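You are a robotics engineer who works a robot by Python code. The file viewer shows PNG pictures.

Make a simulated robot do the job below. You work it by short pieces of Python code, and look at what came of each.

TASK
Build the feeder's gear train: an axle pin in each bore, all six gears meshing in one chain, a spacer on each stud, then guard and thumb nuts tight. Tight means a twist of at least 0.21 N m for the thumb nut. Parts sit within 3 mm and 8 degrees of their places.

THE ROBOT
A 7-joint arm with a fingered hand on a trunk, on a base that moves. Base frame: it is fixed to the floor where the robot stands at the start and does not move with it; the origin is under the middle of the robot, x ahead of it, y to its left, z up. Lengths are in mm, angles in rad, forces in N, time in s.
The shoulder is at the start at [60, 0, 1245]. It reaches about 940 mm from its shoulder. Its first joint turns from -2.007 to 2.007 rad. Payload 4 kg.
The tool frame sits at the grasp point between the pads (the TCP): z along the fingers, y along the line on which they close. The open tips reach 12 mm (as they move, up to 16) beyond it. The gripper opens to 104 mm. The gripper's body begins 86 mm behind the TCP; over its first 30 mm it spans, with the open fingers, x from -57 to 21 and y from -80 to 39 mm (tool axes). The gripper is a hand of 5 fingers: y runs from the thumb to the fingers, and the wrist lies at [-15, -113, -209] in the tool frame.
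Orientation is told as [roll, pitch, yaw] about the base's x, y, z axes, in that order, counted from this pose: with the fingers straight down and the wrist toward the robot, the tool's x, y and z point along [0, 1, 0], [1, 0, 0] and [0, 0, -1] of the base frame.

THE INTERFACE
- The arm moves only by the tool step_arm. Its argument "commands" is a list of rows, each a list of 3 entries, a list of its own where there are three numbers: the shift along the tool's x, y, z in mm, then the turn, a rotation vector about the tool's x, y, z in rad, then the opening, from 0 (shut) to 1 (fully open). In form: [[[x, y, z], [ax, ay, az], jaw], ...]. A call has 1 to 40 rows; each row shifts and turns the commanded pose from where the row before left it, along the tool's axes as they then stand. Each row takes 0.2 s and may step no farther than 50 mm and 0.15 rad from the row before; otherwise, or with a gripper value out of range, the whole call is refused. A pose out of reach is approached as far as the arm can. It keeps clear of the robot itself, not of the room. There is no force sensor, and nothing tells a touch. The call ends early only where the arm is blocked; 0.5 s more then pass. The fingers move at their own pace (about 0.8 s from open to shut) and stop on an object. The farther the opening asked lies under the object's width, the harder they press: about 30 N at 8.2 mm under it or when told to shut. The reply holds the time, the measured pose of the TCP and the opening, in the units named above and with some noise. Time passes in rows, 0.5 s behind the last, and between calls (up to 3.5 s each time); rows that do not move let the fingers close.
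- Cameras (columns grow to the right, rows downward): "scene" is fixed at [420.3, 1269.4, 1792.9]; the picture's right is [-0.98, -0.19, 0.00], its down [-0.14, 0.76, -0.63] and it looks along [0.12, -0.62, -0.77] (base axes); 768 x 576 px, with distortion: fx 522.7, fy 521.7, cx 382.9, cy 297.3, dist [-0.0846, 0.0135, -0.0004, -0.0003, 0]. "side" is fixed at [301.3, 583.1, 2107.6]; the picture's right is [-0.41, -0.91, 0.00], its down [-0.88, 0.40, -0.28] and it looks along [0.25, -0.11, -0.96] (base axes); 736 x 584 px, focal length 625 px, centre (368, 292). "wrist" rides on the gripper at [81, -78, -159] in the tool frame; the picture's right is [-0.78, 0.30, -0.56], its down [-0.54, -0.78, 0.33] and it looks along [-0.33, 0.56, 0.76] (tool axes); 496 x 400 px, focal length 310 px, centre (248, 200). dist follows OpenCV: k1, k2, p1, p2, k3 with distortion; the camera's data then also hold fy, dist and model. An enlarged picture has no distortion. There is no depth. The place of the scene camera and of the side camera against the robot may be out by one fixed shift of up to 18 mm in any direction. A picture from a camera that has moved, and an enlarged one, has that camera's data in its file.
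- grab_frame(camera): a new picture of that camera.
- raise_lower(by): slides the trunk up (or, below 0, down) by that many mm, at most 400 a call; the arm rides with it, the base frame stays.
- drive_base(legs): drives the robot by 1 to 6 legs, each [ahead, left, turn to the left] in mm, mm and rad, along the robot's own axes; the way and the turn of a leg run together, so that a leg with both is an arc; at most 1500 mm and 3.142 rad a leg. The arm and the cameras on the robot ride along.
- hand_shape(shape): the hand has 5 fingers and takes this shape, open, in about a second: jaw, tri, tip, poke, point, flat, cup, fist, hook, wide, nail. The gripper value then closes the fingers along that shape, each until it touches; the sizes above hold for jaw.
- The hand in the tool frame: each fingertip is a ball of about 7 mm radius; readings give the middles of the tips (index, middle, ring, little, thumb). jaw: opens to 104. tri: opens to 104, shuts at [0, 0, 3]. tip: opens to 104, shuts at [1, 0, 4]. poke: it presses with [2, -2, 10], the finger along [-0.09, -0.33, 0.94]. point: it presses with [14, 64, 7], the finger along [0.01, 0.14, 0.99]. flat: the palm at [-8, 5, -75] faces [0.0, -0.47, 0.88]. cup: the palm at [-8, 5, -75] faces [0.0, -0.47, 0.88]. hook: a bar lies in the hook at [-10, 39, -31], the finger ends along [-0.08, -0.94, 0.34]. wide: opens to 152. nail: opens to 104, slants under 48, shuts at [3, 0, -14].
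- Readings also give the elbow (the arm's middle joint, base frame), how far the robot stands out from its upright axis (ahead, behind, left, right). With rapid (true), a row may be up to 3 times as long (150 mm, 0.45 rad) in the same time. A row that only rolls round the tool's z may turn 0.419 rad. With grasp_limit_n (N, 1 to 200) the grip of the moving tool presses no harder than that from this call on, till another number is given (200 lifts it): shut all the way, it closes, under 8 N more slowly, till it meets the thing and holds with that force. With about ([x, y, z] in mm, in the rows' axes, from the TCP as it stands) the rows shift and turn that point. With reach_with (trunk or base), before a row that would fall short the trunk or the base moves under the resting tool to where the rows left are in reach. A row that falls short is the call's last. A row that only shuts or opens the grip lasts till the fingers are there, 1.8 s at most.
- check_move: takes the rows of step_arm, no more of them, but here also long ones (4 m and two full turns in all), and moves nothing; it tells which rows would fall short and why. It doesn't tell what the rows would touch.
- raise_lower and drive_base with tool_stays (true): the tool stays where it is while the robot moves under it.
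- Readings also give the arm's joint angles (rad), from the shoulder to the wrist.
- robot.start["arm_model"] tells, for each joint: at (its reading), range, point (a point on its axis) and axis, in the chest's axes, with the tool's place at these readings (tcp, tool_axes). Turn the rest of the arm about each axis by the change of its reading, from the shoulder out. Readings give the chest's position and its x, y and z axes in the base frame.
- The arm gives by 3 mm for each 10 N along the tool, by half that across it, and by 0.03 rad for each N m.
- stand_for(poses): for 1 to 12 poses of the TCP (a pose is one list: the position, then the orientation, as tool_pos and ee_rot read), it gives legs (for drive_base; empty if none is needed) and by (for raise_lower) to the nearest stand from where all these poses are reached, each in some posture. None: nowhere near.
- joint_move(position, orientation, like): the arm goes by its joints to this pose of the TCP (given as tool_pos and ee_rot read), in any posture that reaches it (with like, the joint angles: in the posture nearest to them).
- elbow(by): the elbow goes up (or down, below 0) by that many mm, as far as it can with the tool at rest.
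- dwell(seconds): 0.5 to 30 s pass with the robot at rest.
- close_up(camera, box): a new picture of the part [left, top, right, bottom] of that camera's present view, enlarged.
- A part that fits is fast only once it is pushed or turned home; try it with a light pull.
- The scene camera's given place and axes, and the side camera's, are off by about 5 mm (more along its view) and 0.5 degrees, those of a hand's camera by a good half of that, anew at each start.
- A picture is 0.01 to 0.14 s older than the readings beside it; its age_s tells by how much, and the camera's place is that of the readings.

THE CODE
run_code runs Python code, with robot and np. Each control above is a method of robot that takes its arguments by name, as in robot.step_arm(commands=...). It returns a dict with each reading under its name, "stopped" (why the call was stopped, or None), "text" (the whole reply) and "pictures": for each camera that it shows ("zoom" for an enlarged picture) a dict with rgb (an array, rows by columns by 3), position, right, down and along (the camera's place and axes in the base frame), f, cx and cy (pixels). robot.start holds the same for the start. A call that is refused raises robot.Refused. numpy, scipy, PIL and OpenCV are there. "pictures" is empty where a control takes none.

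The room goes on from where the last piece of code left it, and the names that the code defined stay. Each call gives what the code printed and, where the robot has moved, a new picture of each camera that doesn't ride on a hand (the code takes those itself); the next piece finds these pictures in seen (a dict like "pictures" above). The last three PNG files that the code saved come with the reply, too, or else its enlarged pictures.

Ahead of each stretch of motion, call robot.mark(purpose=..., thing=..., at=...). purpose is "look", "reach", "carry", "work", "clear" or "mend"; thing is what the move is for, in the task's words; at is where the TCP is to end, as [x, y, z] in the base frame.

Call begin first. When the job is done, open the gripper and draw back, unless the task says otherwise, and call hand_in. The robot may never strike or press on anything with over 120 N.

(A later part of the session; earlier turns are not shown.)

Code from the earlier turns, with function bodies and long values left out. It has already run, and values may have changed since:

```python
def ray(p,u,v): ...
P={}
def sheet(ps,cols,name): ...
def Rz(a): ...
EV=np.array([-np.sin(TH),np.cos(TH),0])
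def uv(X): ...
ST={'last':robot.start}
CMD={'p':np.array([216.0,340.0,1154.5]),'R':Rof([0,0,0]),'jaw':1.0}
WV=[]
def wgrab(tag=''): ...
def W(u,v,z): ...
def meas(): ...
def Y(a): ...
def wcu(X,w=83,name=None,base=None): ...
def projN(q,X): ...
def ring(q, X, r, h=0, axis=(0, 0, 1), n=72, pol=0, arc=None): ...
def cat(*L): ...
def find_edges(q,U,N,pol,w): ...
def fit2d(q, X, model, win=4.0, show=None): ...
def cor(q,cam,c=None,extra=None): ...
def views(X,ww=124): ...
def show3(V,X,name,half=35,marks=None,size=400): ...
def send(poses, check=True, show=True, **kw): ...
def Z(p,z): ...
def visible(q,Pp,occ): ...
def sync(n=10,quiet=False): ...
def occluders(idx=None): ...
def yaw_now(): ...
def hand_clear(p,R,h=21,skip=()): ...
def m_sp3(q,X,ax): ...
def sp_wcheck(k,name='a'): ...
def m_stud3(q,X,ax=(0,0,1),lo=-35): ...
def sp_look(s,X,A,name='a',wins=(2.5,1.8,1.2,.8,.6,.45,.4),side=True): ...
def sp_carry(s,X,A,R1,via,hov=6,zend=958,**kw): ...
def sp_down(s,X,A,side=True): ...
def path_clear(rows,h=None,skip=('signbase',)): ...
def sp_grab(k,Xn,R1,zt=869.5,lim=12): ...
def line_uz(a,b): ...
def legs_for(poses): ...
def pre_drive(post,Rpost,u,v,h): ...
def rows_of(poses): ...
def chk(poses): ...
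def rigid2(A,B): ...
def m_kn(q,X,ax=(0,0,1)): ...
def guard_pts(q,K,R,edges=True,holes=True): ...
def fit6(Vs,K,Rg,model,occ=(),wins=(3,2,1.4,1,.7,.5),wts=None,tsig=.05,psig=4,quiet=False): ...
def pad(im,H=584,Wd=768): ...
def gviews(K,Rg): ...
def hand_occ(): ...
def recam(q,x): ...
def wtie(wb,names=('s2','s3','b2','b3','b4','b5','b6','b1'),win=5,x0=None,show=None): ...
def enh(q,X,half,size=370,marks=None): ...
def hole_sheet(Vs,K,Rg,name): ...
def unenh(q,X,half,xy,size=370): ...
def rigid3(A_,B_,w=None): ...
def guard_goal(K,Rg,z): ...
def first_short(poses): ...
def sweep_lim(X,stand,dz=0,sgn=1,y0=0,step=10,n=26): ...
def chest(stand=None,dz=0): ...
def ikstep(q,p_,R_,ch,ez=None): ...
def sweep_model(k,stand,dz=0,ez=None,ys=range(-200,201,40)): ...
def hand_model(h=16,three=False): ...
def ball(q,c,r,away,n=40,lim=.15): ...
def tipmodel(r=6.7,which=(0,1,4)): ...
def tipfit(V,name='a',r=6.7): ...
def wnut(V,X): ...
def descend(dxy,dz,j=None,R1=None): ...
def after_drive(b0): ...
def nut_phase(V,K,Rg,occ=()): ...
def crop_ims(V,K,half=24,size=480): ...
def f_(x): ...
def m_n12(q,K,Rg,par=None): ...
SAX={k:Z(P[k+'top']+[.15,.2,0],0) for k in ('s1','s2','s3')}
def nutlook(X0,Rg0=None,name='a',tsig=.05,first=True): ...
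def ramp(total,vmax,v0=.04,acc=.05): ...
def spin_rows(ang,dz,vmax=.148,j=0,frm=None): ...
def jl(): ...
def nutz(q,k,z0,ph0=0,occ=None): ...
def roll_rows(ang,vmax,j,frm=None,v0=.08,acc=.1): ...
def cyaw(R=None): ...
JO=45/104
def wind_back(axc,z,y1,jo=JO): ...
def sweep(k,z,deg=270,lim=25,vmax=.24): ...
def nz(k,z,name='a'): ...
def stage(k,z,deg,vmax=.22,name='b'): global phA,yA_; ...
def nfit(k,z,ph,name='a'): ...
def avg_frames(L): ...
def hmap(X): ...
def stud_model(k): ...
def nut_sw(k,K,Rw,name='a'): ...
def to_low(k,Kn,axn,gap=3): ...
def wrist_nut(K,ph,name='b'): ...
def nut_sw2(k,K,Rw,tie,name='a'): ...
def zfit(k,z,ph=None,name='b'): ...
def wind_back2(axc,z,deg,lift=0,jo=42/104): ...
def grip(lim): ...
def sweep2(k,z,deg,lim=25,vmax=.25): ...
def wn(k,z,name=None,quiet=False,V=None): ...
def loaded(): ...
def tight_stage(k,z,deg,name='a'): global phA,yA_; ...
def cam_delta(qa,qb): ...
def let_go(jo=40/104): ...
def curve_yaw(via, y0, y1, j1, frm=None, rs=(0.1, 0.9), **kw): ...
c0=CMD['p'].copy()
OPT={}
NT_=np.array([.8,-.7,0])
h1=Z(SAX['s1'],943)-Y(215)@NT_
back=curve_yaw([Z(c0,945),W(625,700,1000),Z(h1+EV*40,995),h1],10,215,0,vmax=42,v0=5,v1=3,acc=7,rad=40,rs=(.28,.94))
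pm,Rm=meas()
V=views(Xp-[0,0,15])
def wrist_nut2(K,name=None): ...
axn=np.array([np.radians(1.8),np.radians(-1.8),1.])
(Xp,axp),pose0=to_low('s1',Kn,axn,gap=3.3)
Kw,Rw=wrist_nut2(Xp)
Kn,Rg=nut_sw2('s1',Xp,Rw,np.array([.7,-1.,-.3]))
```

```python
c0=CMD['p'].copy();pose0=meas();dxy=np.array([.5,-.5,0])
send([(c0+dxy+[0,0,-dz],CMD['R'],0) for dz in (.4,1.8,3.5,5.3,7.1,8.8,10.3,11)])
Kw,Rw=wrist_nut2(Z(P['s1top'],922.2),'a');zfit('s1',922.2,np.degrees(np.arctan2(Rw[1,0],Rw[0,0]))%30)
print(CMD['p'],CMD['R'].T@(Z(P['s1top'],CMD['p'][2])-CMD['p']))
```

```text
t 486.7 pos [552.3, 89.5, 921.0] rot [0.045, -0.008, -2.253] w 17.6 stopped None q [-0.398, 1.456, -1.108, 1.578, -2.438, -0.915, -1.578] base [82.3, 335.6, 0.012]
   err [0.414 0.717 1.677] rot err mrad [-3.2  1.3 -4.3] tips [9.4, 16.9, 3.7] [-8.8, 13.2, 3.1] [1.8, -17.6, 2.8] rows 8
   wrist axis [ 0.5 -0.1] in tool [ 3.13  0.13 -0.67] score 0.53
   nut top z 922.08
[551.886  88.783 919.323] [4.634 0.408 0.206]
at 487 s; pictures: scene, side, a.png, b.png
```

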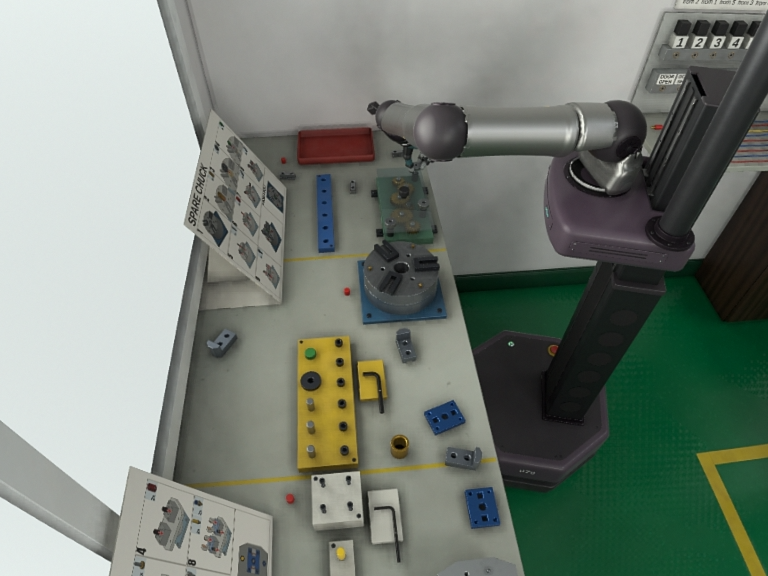

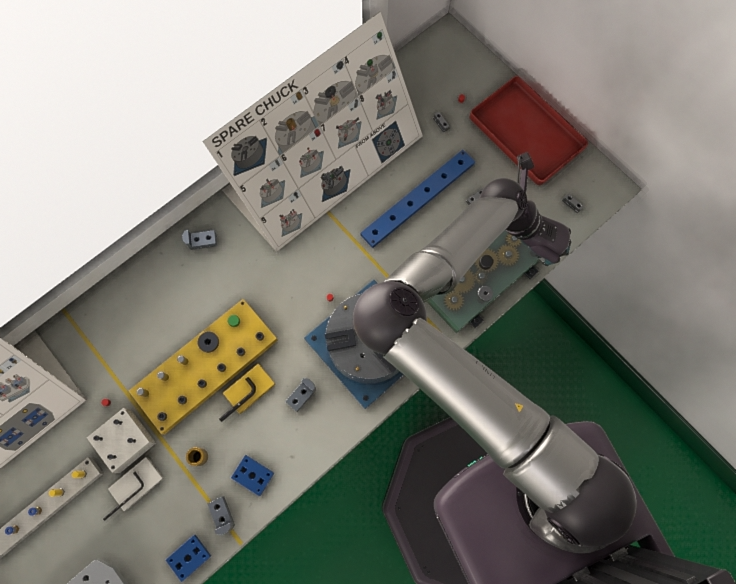

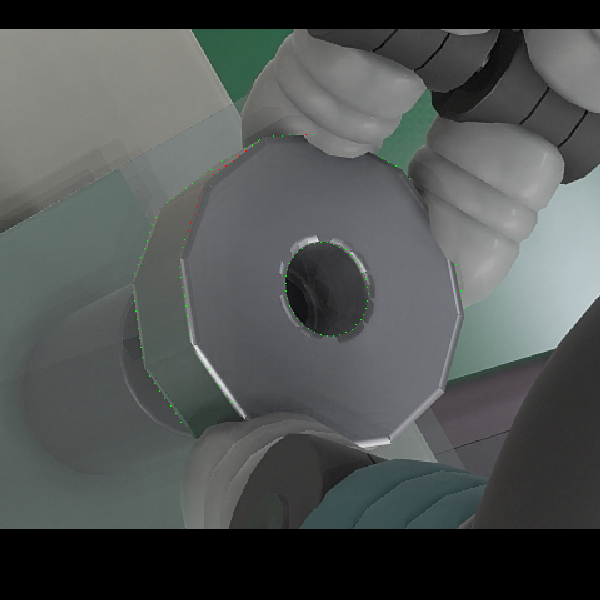

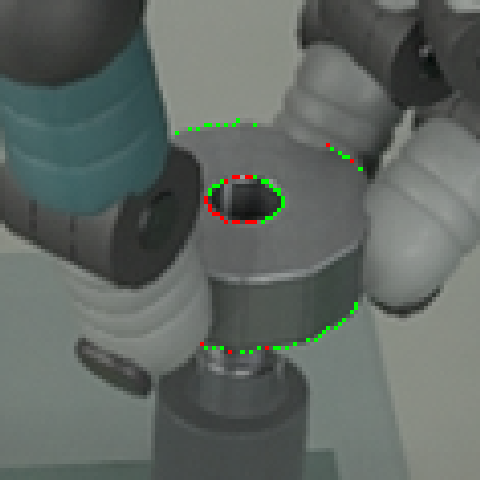

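```python
robot.mark(purpose='work',thing='thumb nut',at=Z(SAX['s1'],917).tolist())
def spin2(ang,A1,nt0,nt1,dz=0,vmax=.148):
    c0,Ra=CMD['p'].copy(),CMD['R'].copy();nt0=np.array(nt0,float);nt1=np.array(nt1,float);A0=c0+Ra@nt0;A1=Z(A1,A0[2]+dz);out=[]
    for a_ in ramp(ang,vmax):
        f=a_/ang;Rr=Rz(a_)@Ra;out.append((A0+(A1-A0)*f-Rr@(nt0+(nt1-nt0)*f),Rr,0))
    return out
AXC=Z(P['s1top'],0)+[-.4,.9,0]
rows=spin2(np.radians(-200),AXC,[2.8,.1,0],[1.8,0,0],dz=.3);send(rows);jl();wn('s1',921.4,'a');zfit('s1',921.4)
```

```text
t 492.3 pos [556.0, 84.5, 919.5] rot [0.044, -0.005, 0.545] w 16.5 stopped None q [0.157, 1.309, -0.932, 1.639, -1.326, -1.391, 0.789] base [82.2, 335.6, 0.012]
   err [ 0.226 -0.417 -0.168] rot err mrad [ 0.1 -0.2  1.1] tips [10.6, 15.1, 4.2] [-8.4, 15.4, 4.1] [-4.3, -17.7, 2.7] rows 26
   elbow [ 539.  140. 1335.] allow [4.538, -4.887] yaw 15.0
   nut in tool at z [ 0.41 -0.16 -1.88] phase 0.2 score 0.66
   nut top z 921.4
at 492 s; pictures: scene, side, a.png, b.png
```

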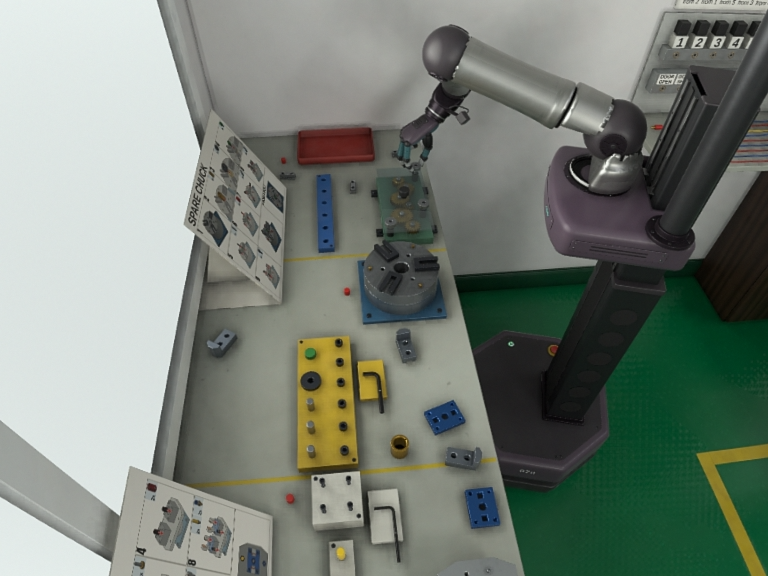

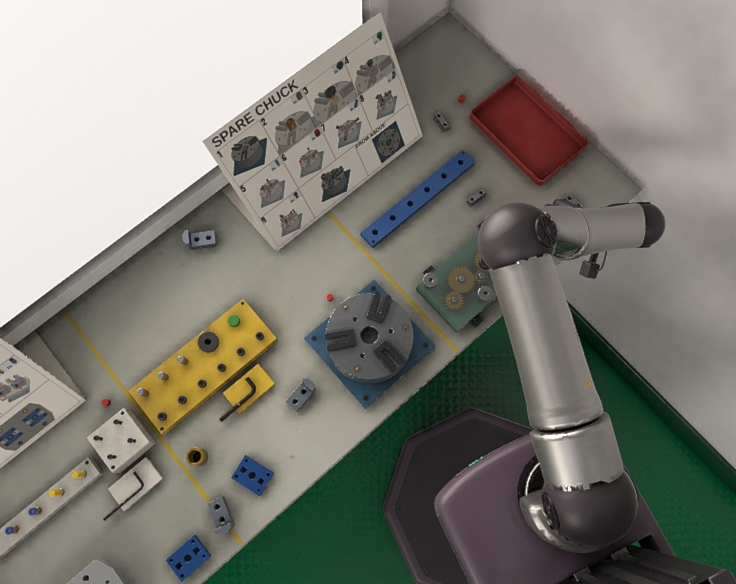

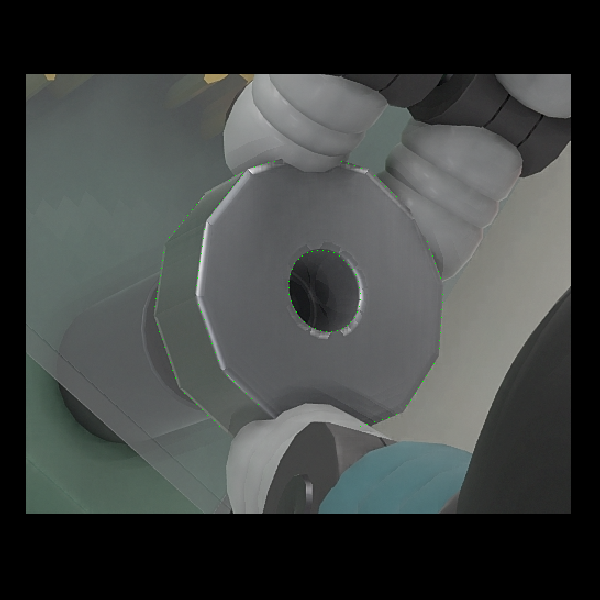

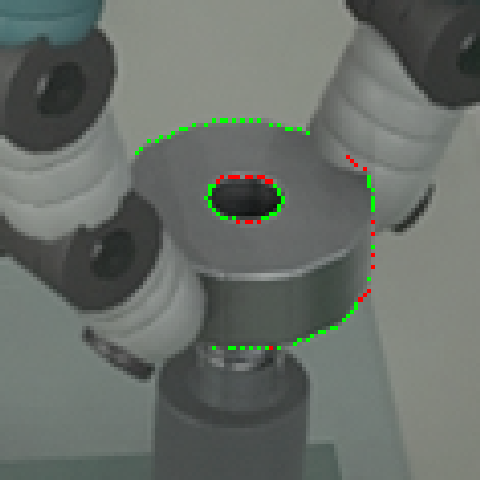

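```python
sync(quiet=True)
rows=spin2(np.radians(-210),AXC,[1.8,0,0],[.5,0,0],dz=.2);print(chk(rows));send(rows);jl();wn('s1',920.7,'a');zfit('s1',920.7)
```

```text
every row is in reach
t 498.4 pos [555.6, 90.3, 920.4] rot [0.039, -0.007, -3.124] w 16.9 stopped None q [0.079, 1.276, -0.607, 1.192, 0.276, 1.379, 2.545] base [82.2, 335.6, 0.012]
   err [0.767 3.345 0.251] rot err mrad [ 5.1  3.  -2.5] tips [8.9, 17.2, 3.4] [-8.8, 13.1, 2.9] [0.9, -18.1, 3.4] rows 28
   elbow [ 549.  168. 1348.] allow [0.873, -6.283] yaw -195.2
   nut in tool at z [ 3.4  -0.69 -0.17] phase 19.4 score 0.59
   nut top z 920.83
at 498 s; pictures: scene, side, a.png, b.png
```

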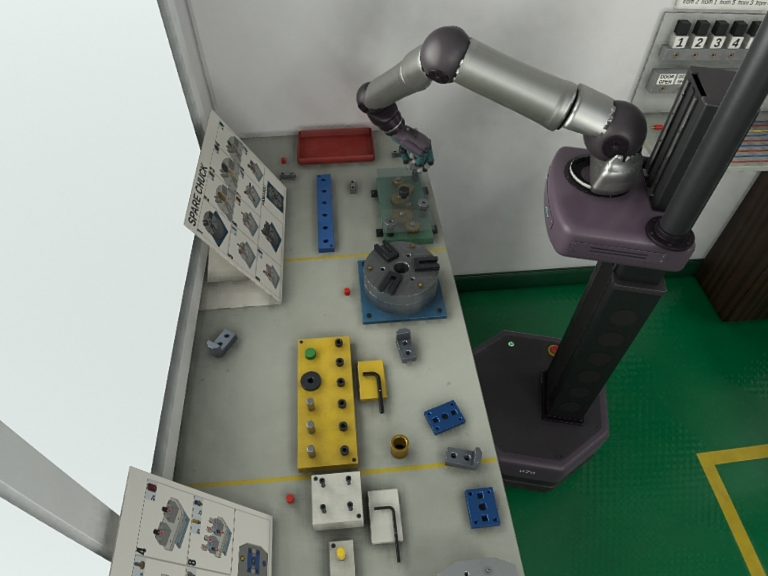

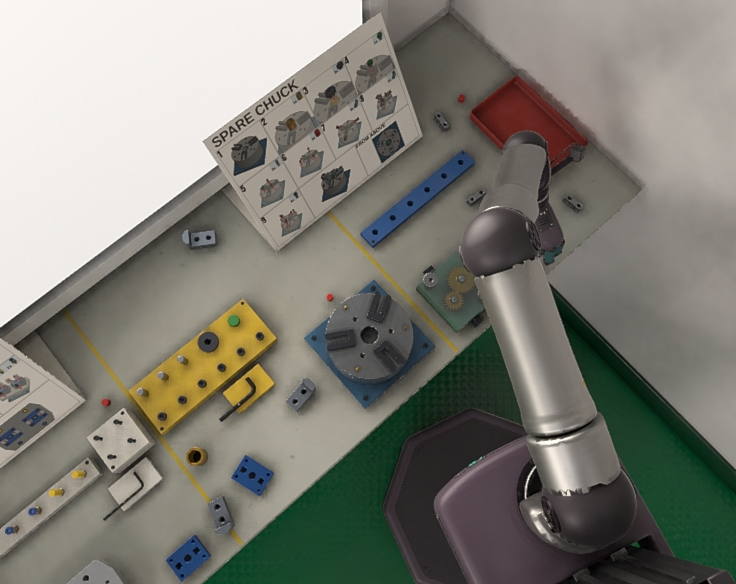

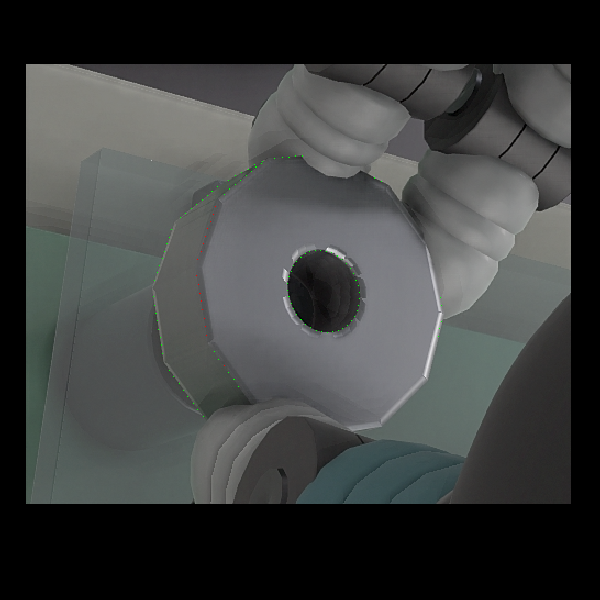

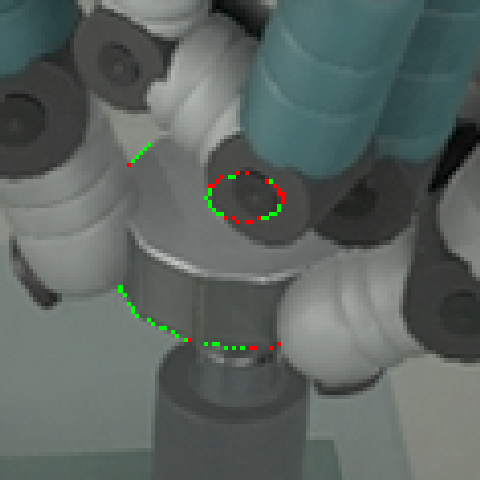

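```python
sync(quiet=True)
rows=wind_back2(AXC,920.2,435,jo=JO);fw=roll_rows(np.radians(-440),.25,0,frm=rows[-1],v0=.05,acc=.06);print(len(rows),chk(rows),path_clear(rows[2:],30))
send(rows);jl();sync();print(chk(fw));wn('s1',920.9,'a');zfit('s1',920.9)
```

```text
23 every row is in reach (42, 'knob')
t 504.3 pos [554.1, 86.2, 920.4] rot [0.001, -0.003, -1.814] w 44.7 stopped None q [-0.405, 1.356, -1.012, 1.721, -2.443, -0.56, -1.991] base [82.2, 335.6, 0.012]
   err [-0.743 -0.256  0.2  ] rot err mrad [-3.2 -0.2 -1.1] tips [9.3, 30.3, 4.4] [-8.5, 29.3, 3.9] [0.1, -29.8, 4.1] rows 23
   elbow [ 574.  327. 1322.] allow [6.283, -0.873] yaw -120.1
   sync drift [0.02 0.21 0.39] [ 1.5 -0.6 -1.8] meas-cmd [-0.76 -0.46 -0.19]
every row is in reach
   nut in tool at z [-0.76 -1.31 -0.5 ] phase 16.2 score 0.57
   nut top z 920.82
at 504 s; pictures: scene, side, a.png, b.png
```

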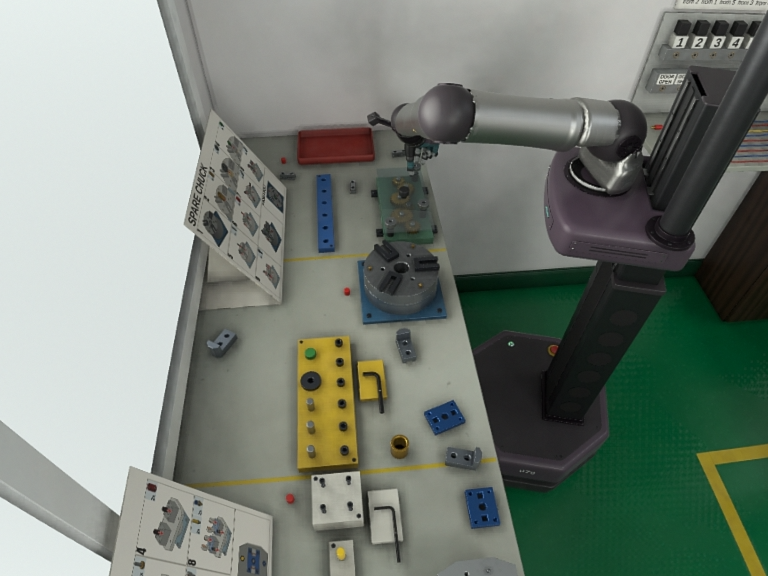

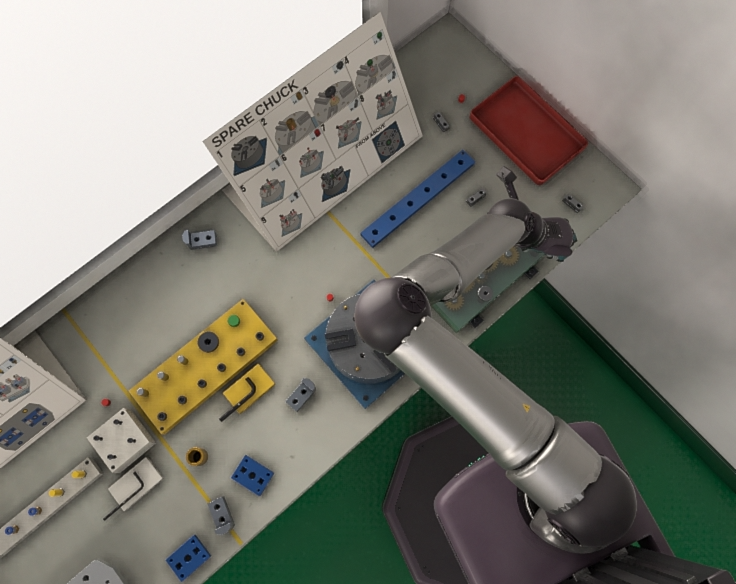

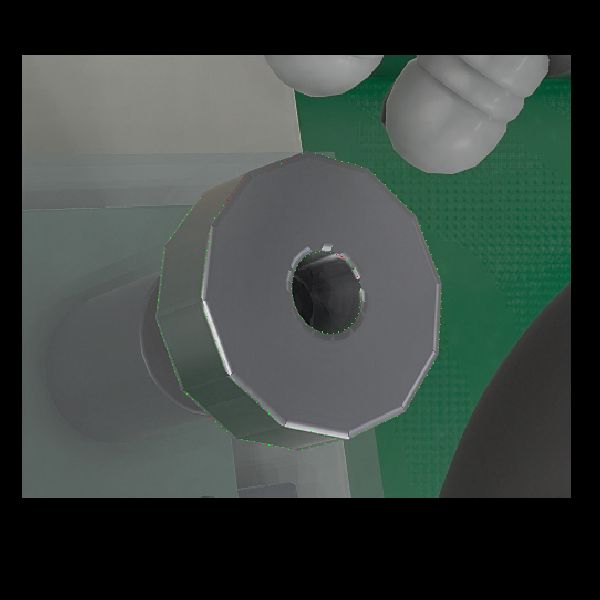

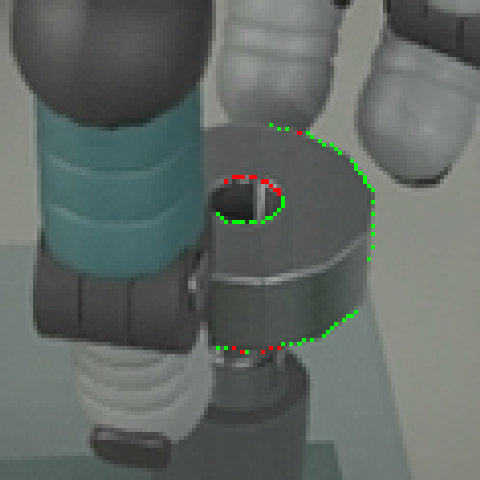

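```python
send([(Z(AXC,920.0),CMD['R'],.3)],show=False)
sweep2('s1',920.8,440)
pm,Rm=meas()
if np.linalg.norm(pm-CMD['p'])<6:
    send(wind_back2(AXC,918.7,440,jo=JO));jl();sync(quiet=True);wn('s1',919.3,'a');zfit('s1',919.3)
```

```text
grip [7.7, 17.8, 3.9] [-9.1, 16.9, 2.2] [-1.0, -17.8, 2.9] err [-0.5  0.3 -0.8]
t 513.9 pos [555.9, 88.2, 918.5] rot [-0.007, 0.0, 3.073] w 16.9 stopped None q [0.136, 1.281, -0.579, 1.154, 0.311, 1.424, 2.567] base [82.3, 335.6, 0.012]
   err [ 1.057  1.744 -1.5  ] rot err mrad [ 6.4 -0.2 -0.3] tips [10.1, 16.3, 4.1] [-9.4, 15.5, 3.6] [-1.0, -17.8, 2.9] rows 35
   nut in tool at z [ 2.3   0.27 -0.79] phase 24.0 score 0.52
   phase 15.1 -> 24.0 lag mod 30 -1.2
t 519.6 pos [555.6, 86.8, 918.9] rot [-0.004, -0.001, -1.817] w 44.8 stopped None q [-0.41, 1.374, -1.031, 1.714, -2.409, -0.581, -2.016] base [82.2, 335.6, 0.012]
   err [0.757 0.344 0.2  ] rot err mrad [-0.   4.1 -2.7] tips [8.6, 29.0, 3.7] [-8.8, 28.6, 4.4] [-0.2, -31.4, 3.5] rows 23
   elbow [ 571.  328. 1314.] allow [6.283, -0.873] yaw -120.3
   nut in tool at z [ 0.14 -0.3  -0.4 ] phase 23.3 score 0.62
   nut top z 919.32
at 520 s; pictures: scene, side, c.png, a.png, b.png
```

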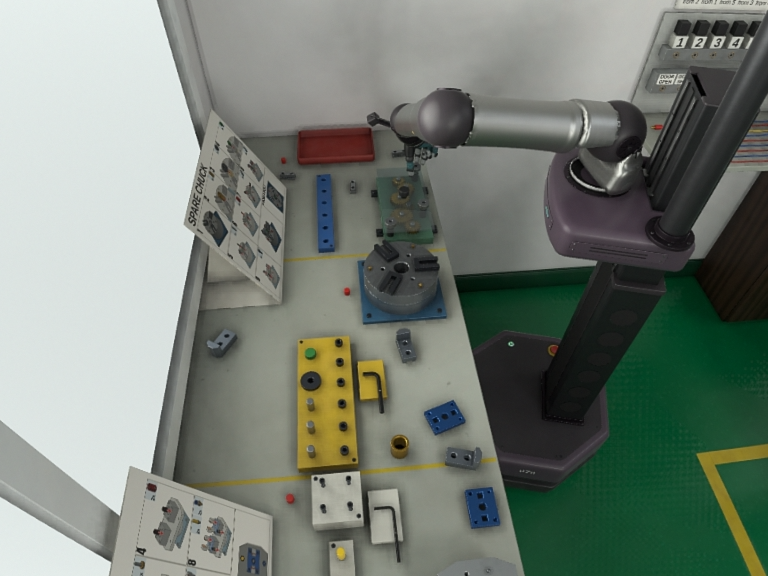

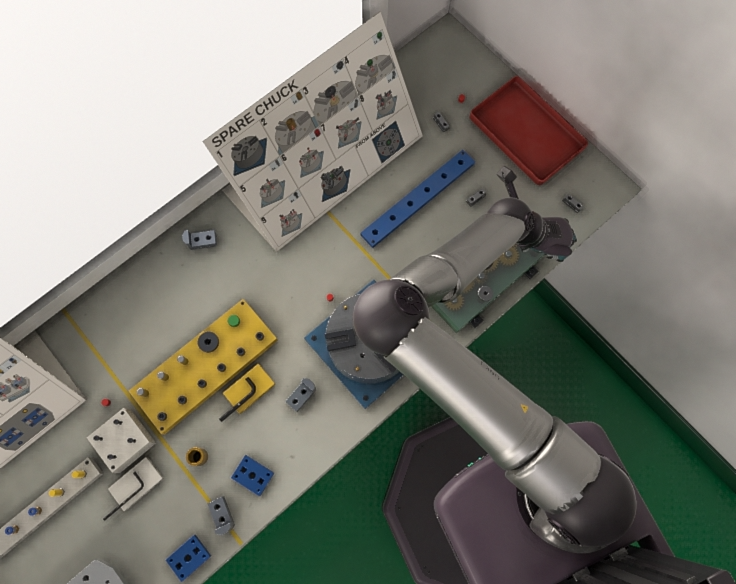

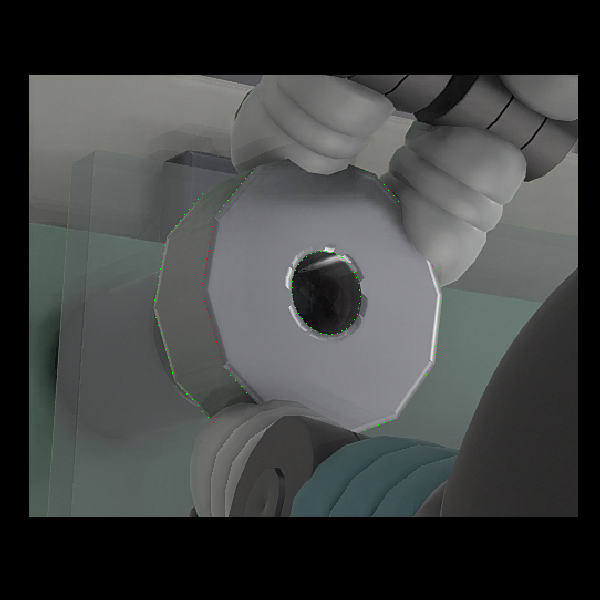

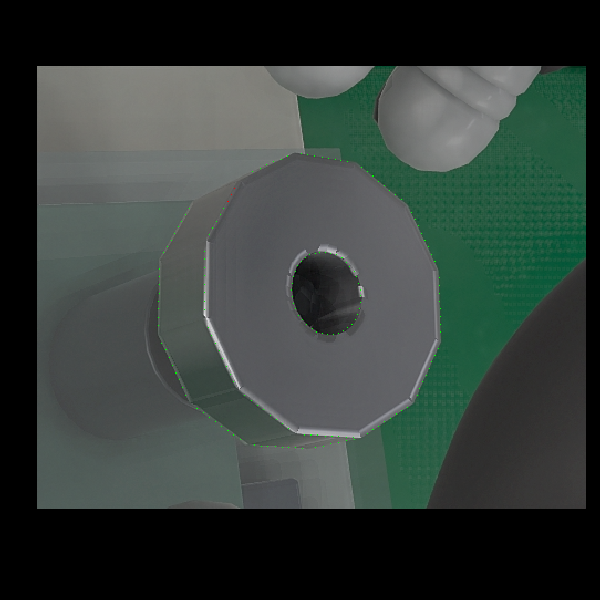

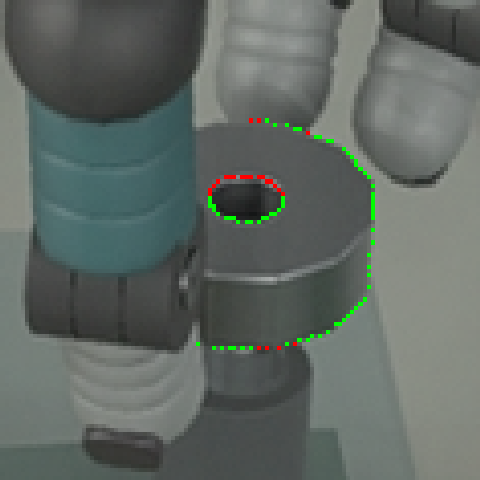

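```python
send([(Z(AXC,918.7),CMD['R'],.3)],show=False)
sweep2('s1',919.3,440);print(loaded())
pm,Rm=meas()
if np.linalg.norm(pm-CMD['p'])<6 and loaded()[1]<8:
    rows=wind_back2(AXC,917.7,205,jo=JO);Rn=rows[-1][1];rows[-1]=(Z(AXC,917.7)+Rn@np.array([1.6,0,0]),Rn,JO)
    send(rows);jl();sync(quiet=True);wn('s1',917.8,'a');zfit('s1',917.8)
```

```text
grip [9.1, 15.0, 4.8] [-7.9, 16.7, 3.7] [1.1, -18.3, 2.9] err [ 2.7  0.  -0.2]
t 530.1 pos [556.1, 84.5, 916.9] rot [0.001, -0.001, 3.065] w 17.3 stopped None q [0.143, 1.279, -0.569, 1.152, 0.298, 1.424, 2.585] base [82.2, 335.6, 0.012]
   err [ 1.257 -1.956 -1.8  ] rot err mrad [-0.7  0.1 -6.5] tips [10.1, 14.4, 3.4] [-9.9, 16.8, 3.5] [1.9, -17.8, 3.0] rows 35
   nut in tool at z [-1.8  -0.82 -0.87] phase 4.4 score 0.62
   phase 20.9 -> 4.4 lag mod 30 3.6
(-1.8000000000000003, np.float64(-5.755199168956731))
t 534.7 pos [553.1, 87.5, 916.8] rot [0.002, 0.005, 0.363] w 45.2 stopped None q [0.08, 1.306, -0.953, 1.763, -1.175, -1.309, 0.833] base [82.2, 335.6, 0.012]
   err [-1.172 -0.45  -0.9  ] rot err mrad [ 0.1  5.4 -2.5] tips [9.3, 28.8, 3.8] [-9.1, 30.5, 4.2] [0.1, -30.4, 2.9] rows 13
   elbow [ 548.  162. 1339.] allow [4.363, -5.061] yaw 4.6
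   nut in tool at z [-2.17  1.37 -1.01] phase 4.8 score 0.48
   nut top z 917.64
at 535 s; pictures: scene, side, c.png, a.png, b.png
```

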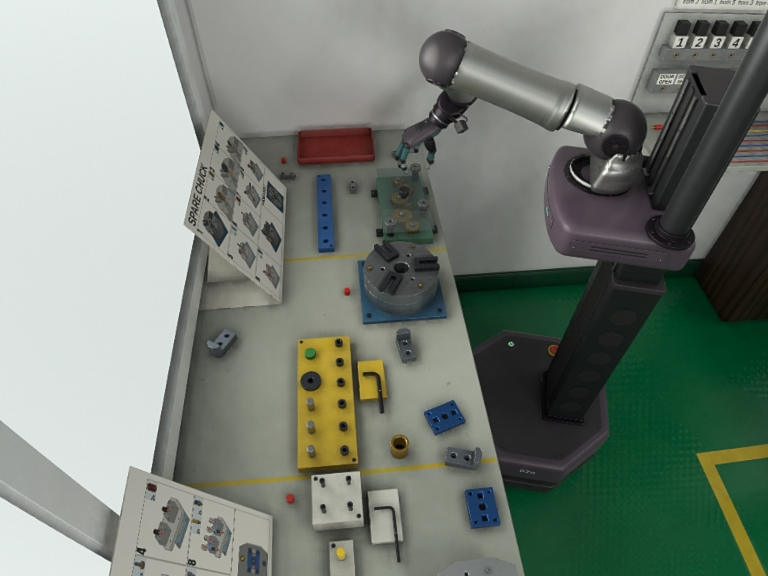

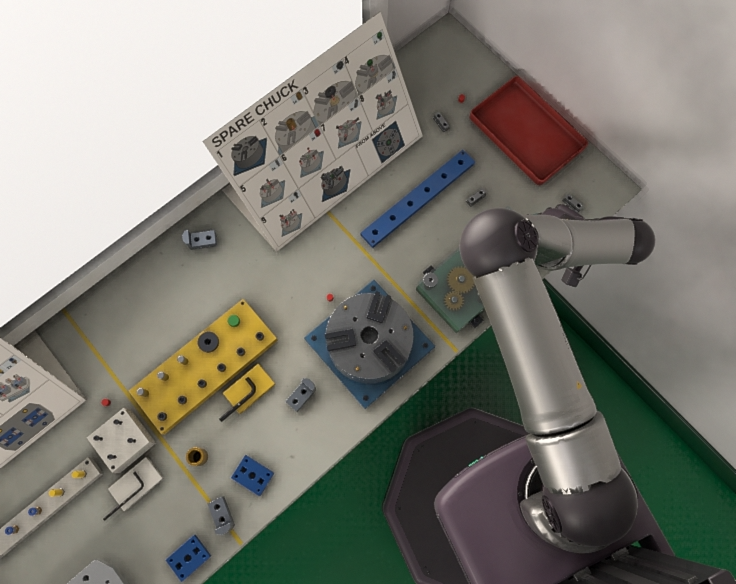

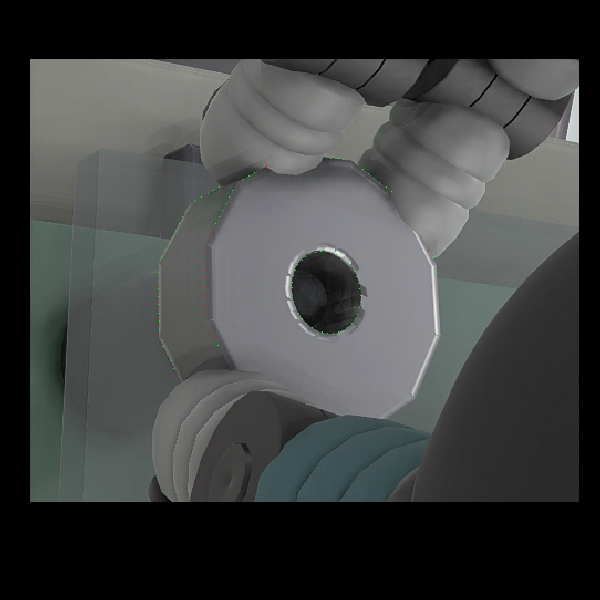

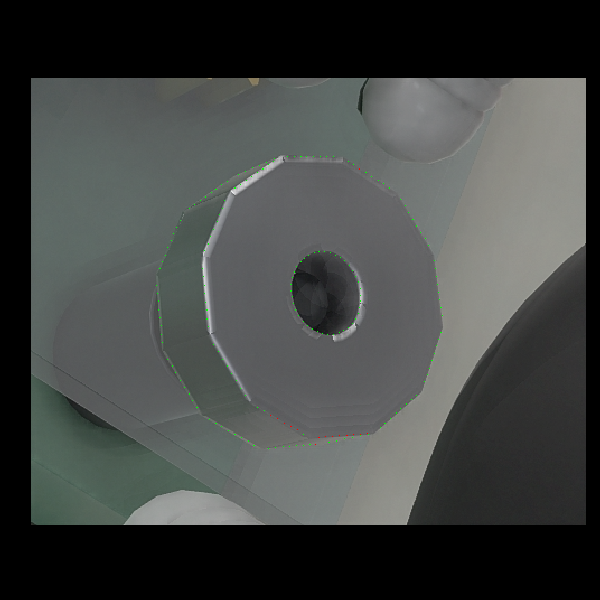

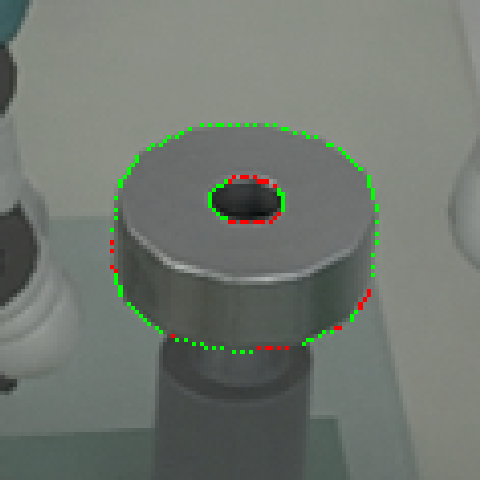

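```python
send([(CMD['p']+CMD['R']@np.array([0,1.,0]),CMD['R'],.3)],show=False)
NT_=np.array([-1.7,0,0]);grip(200);_,_,phA=wn('s1',917.6);yA_=yaw_now();print(loaded())
for deg in (55,25,25,25):
    lag=tight_stage('s1',917.4,deg);d_,e_=loaded();pm,Rm=meas()
    if lag>8 or e_>7 or np.linalg.norm(pm-CMD['p'])>4: break
jl()
```

```text
grip [10.0, 14.5, 3.6] [-10.0, 17.1, 4.1] [0.4, -18.6, 2.7] err [-1.8 -0.2 -1.2]
   nut in tool at z [-3.64 -0.7  -1.  ] phase 1.1 score 0.59
(-0.4, np.float64(-1.828083528707698))
yaw -50.3 yaw err mrad -1.9 phase 6.5 lag 0.3 tips [8.8, 15.1, 3.6] [-11.0, 17.7, 3.8] [-0.7, -17.5, 2.6] nut [-2.8 -0.   0.1] err in tool [-1.6 -0.3  0.3] None
yaw -75.3 yaw err mrad 3.4 phase 14.6 lag 2.9 tips [8.1, 14.7, 3.0] [-10.5, 17.8, 4.1] [-2.1, -18.7, 3.0] nut [-3.6  1.1  1.2] err in tool [ 0.6 -0.9 -0.8] None
yaw -100.3 yaw err mrad -3.2 phase 6.2 lag 16.9 tips [6.8, 15.0, 3.9] [-9.1, 17.9, 4.6] [1.3, -18.3, 3.7] nut [-3.9 -0.1 -0.9] err in tool [ 0.4 -0.6  1.3] None
   elbow [ 542.  250. 1410.] allow [2.618, -6.283] yaw -100.5
at 543 s; pictures: scene, side, a.png
```

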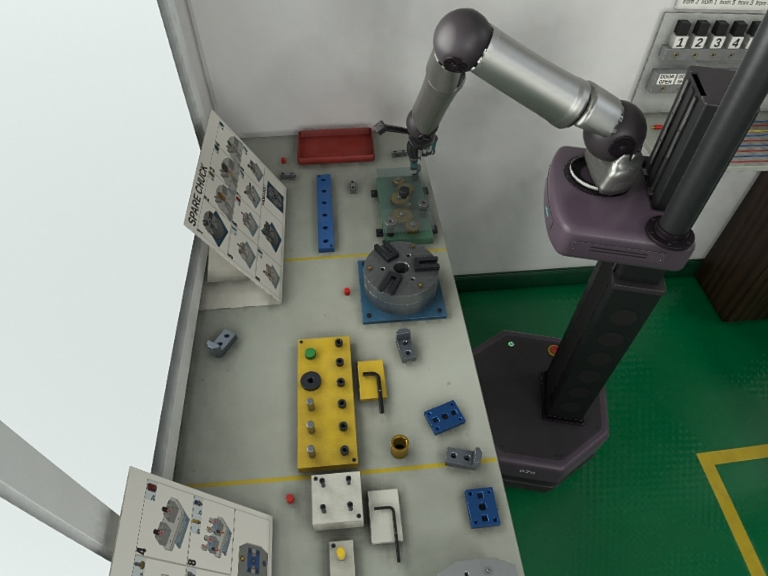

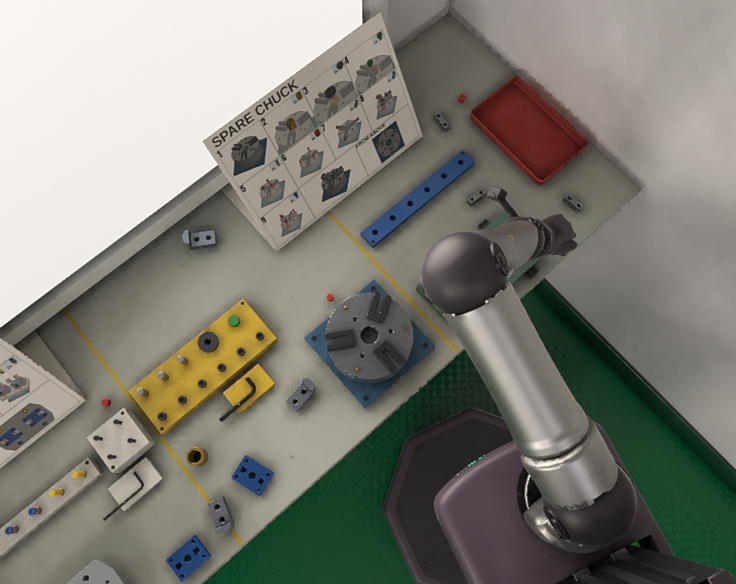

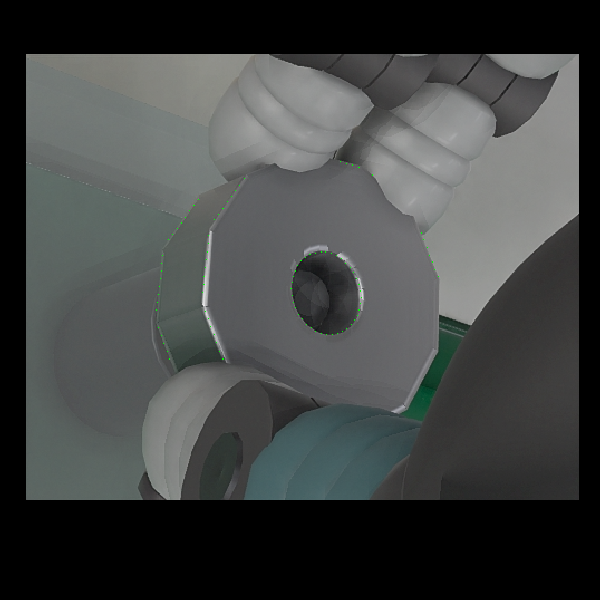

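```python
for deg in (25,25):
    lag=tight_stage('s1',917.3,deg);d_,e_=loaded();pm,Rm=meas()
    if e_>6 or np.linalg.norm(pm-CMD['p'])>4: break
jl()
```

```text
yaw -125.3 yaw err mrad -1.9 phase 10.2 lag -1.1 tips [7.6, 14.9, 3.6] [-9.1, 17.9, 4.6] [1.1, -16.2, 3.4] nut [-4.4  1.3  0. ] err in tool [ 1.  -0.3  0.5] None
yaw -150.3 yaw err mrad -0.6 phase 19.3 lag 4.1 tips [9.3, 14.3, 2.5] [-9.1, 17.9, 4.6] [-0.3, -17.6, 3.1] nut [-3.2 -1.5 -0.8] err in tool [1.6 1.3 1.3] None
   elbow [ 547.  207. 1385.] allow [1.745, -6.283] yaw -150.3
at 546 s; pictures: scene, side, a.png
```

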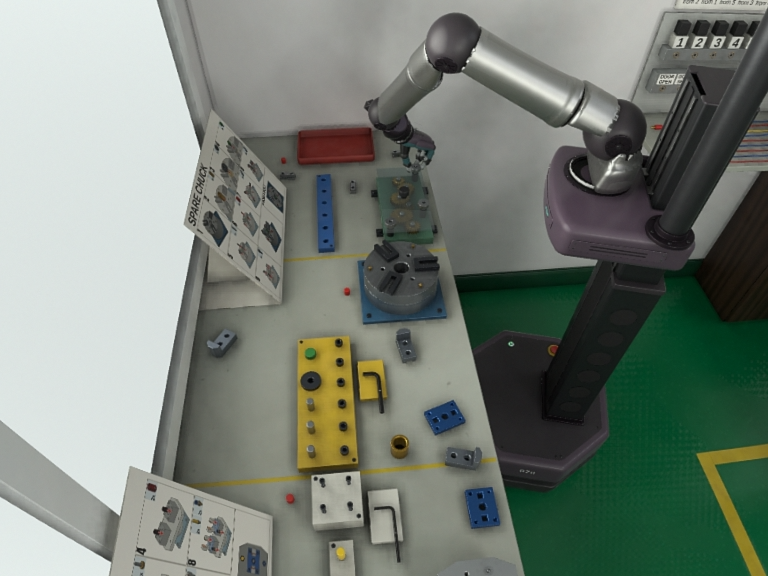

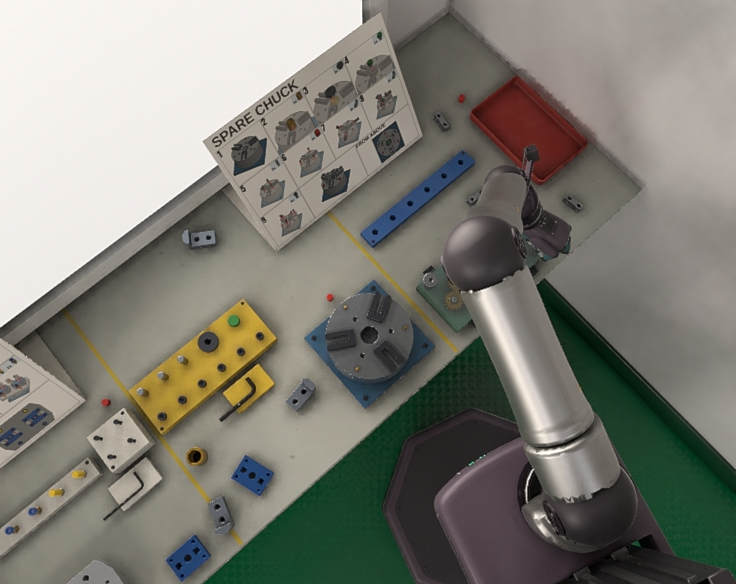

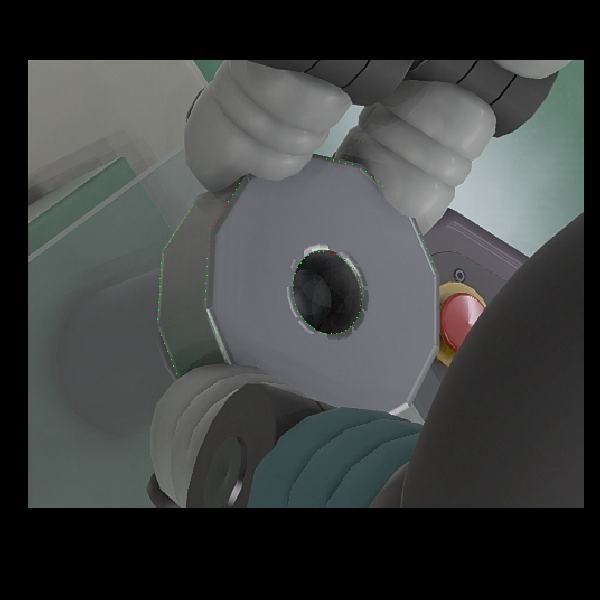

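```python
zfit('s1',917.2,phA)
for deg in (25,22):
    lag=tight_stage('s1',917.2,deg);d_,e_=loaded();pm,Rm=meas()
    if e_>14 or np.linalg.norm(pm-CMD['p'])>4.5: break
jl();print(ST['last']['joint angles']);WL=[wgrab() for i in range(4)]
```

```text
nut top z 917.17
yaw -175.3 yaw err mrad -0.2 phase 29.5 lag 5.2 tips [9.5, 12.8, 3.2] [-8.9, 19.2, 4.5] [-1.7, -17.4, 2.8] nut [-4.6  0.1 -0.1] err in tool [ 2.4 -0.2  0.7] None
yaw 162.7 yaw err mrad 3.6 phase 5.5 lag -2.2 tips [9.4, 14.2, 4.0] [-13.3, 17.7, 3.1] [-1.7, -17.4, 2.8] nut [-5.  -1.5  0.5] err in tool [3.1 0.4 0.1] None
   elbow [ 538.  145. 1349.] allow [0.873, -6.283] yaw 162.9
[0.152, 1.272, -0.538, 1.155, 0.243, 1.396, 2.562]
at 549 s; pictures: scene, side, b.png, a.png
```

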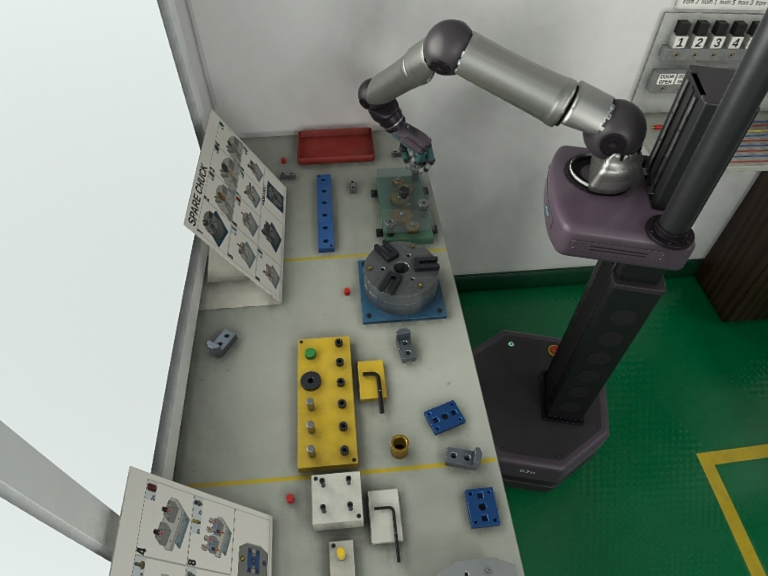

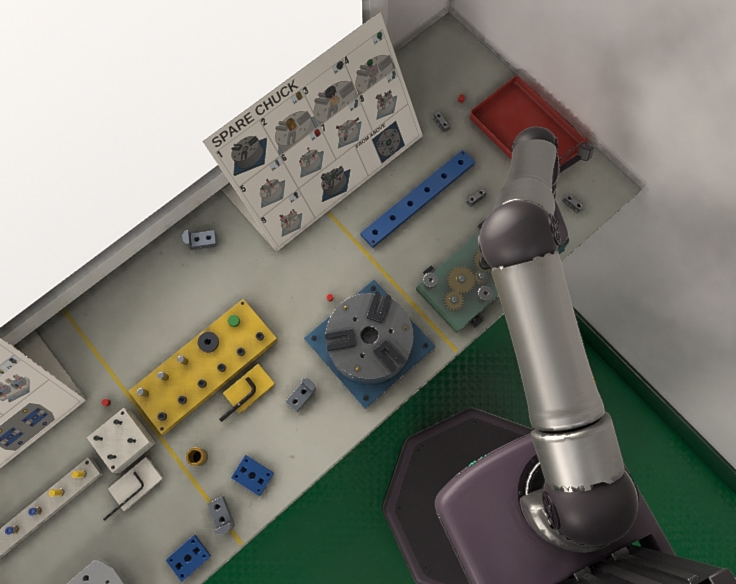

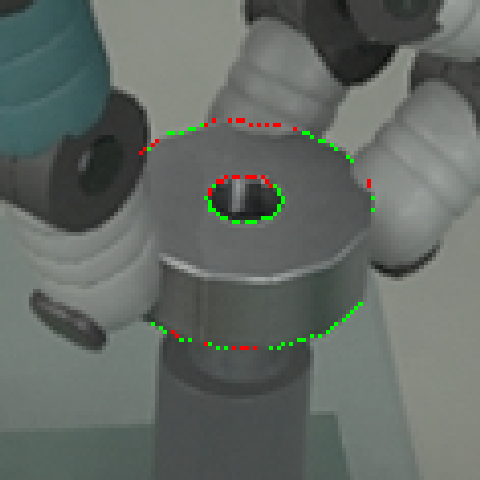

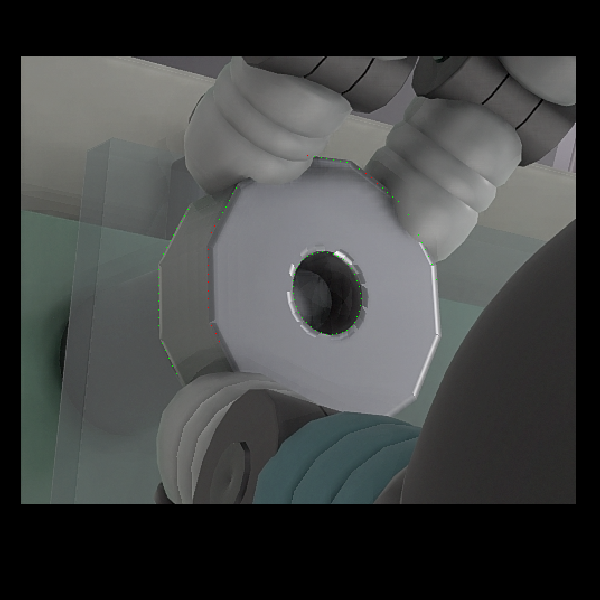

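```python
lag=tight_stage('s1',917.1,22);jl();print(ST['last']['joint angles']);WL=[wgrab() for i in range(4)]
```

```text
yaw 140.7 yaw err mrad 9.5 phase 29.0 lag 15.1 tips [9.3, 12.8, 3.3] [-13.3, 17.7, 3.1] [-4.3, -16.9, 2.0] nut [-7.2 -1.6 -0.5] err in tool [ 5.9 -0.6  1.3] None
   elbow [ 526.  115. 1336.] allow [0.524, -6.283] yaw 141.2
[0.244, 1.302, -0.532, 1.072, 0.403, 1.524, 2.805]
at 551 s; pictures: scene, side, a.png
```

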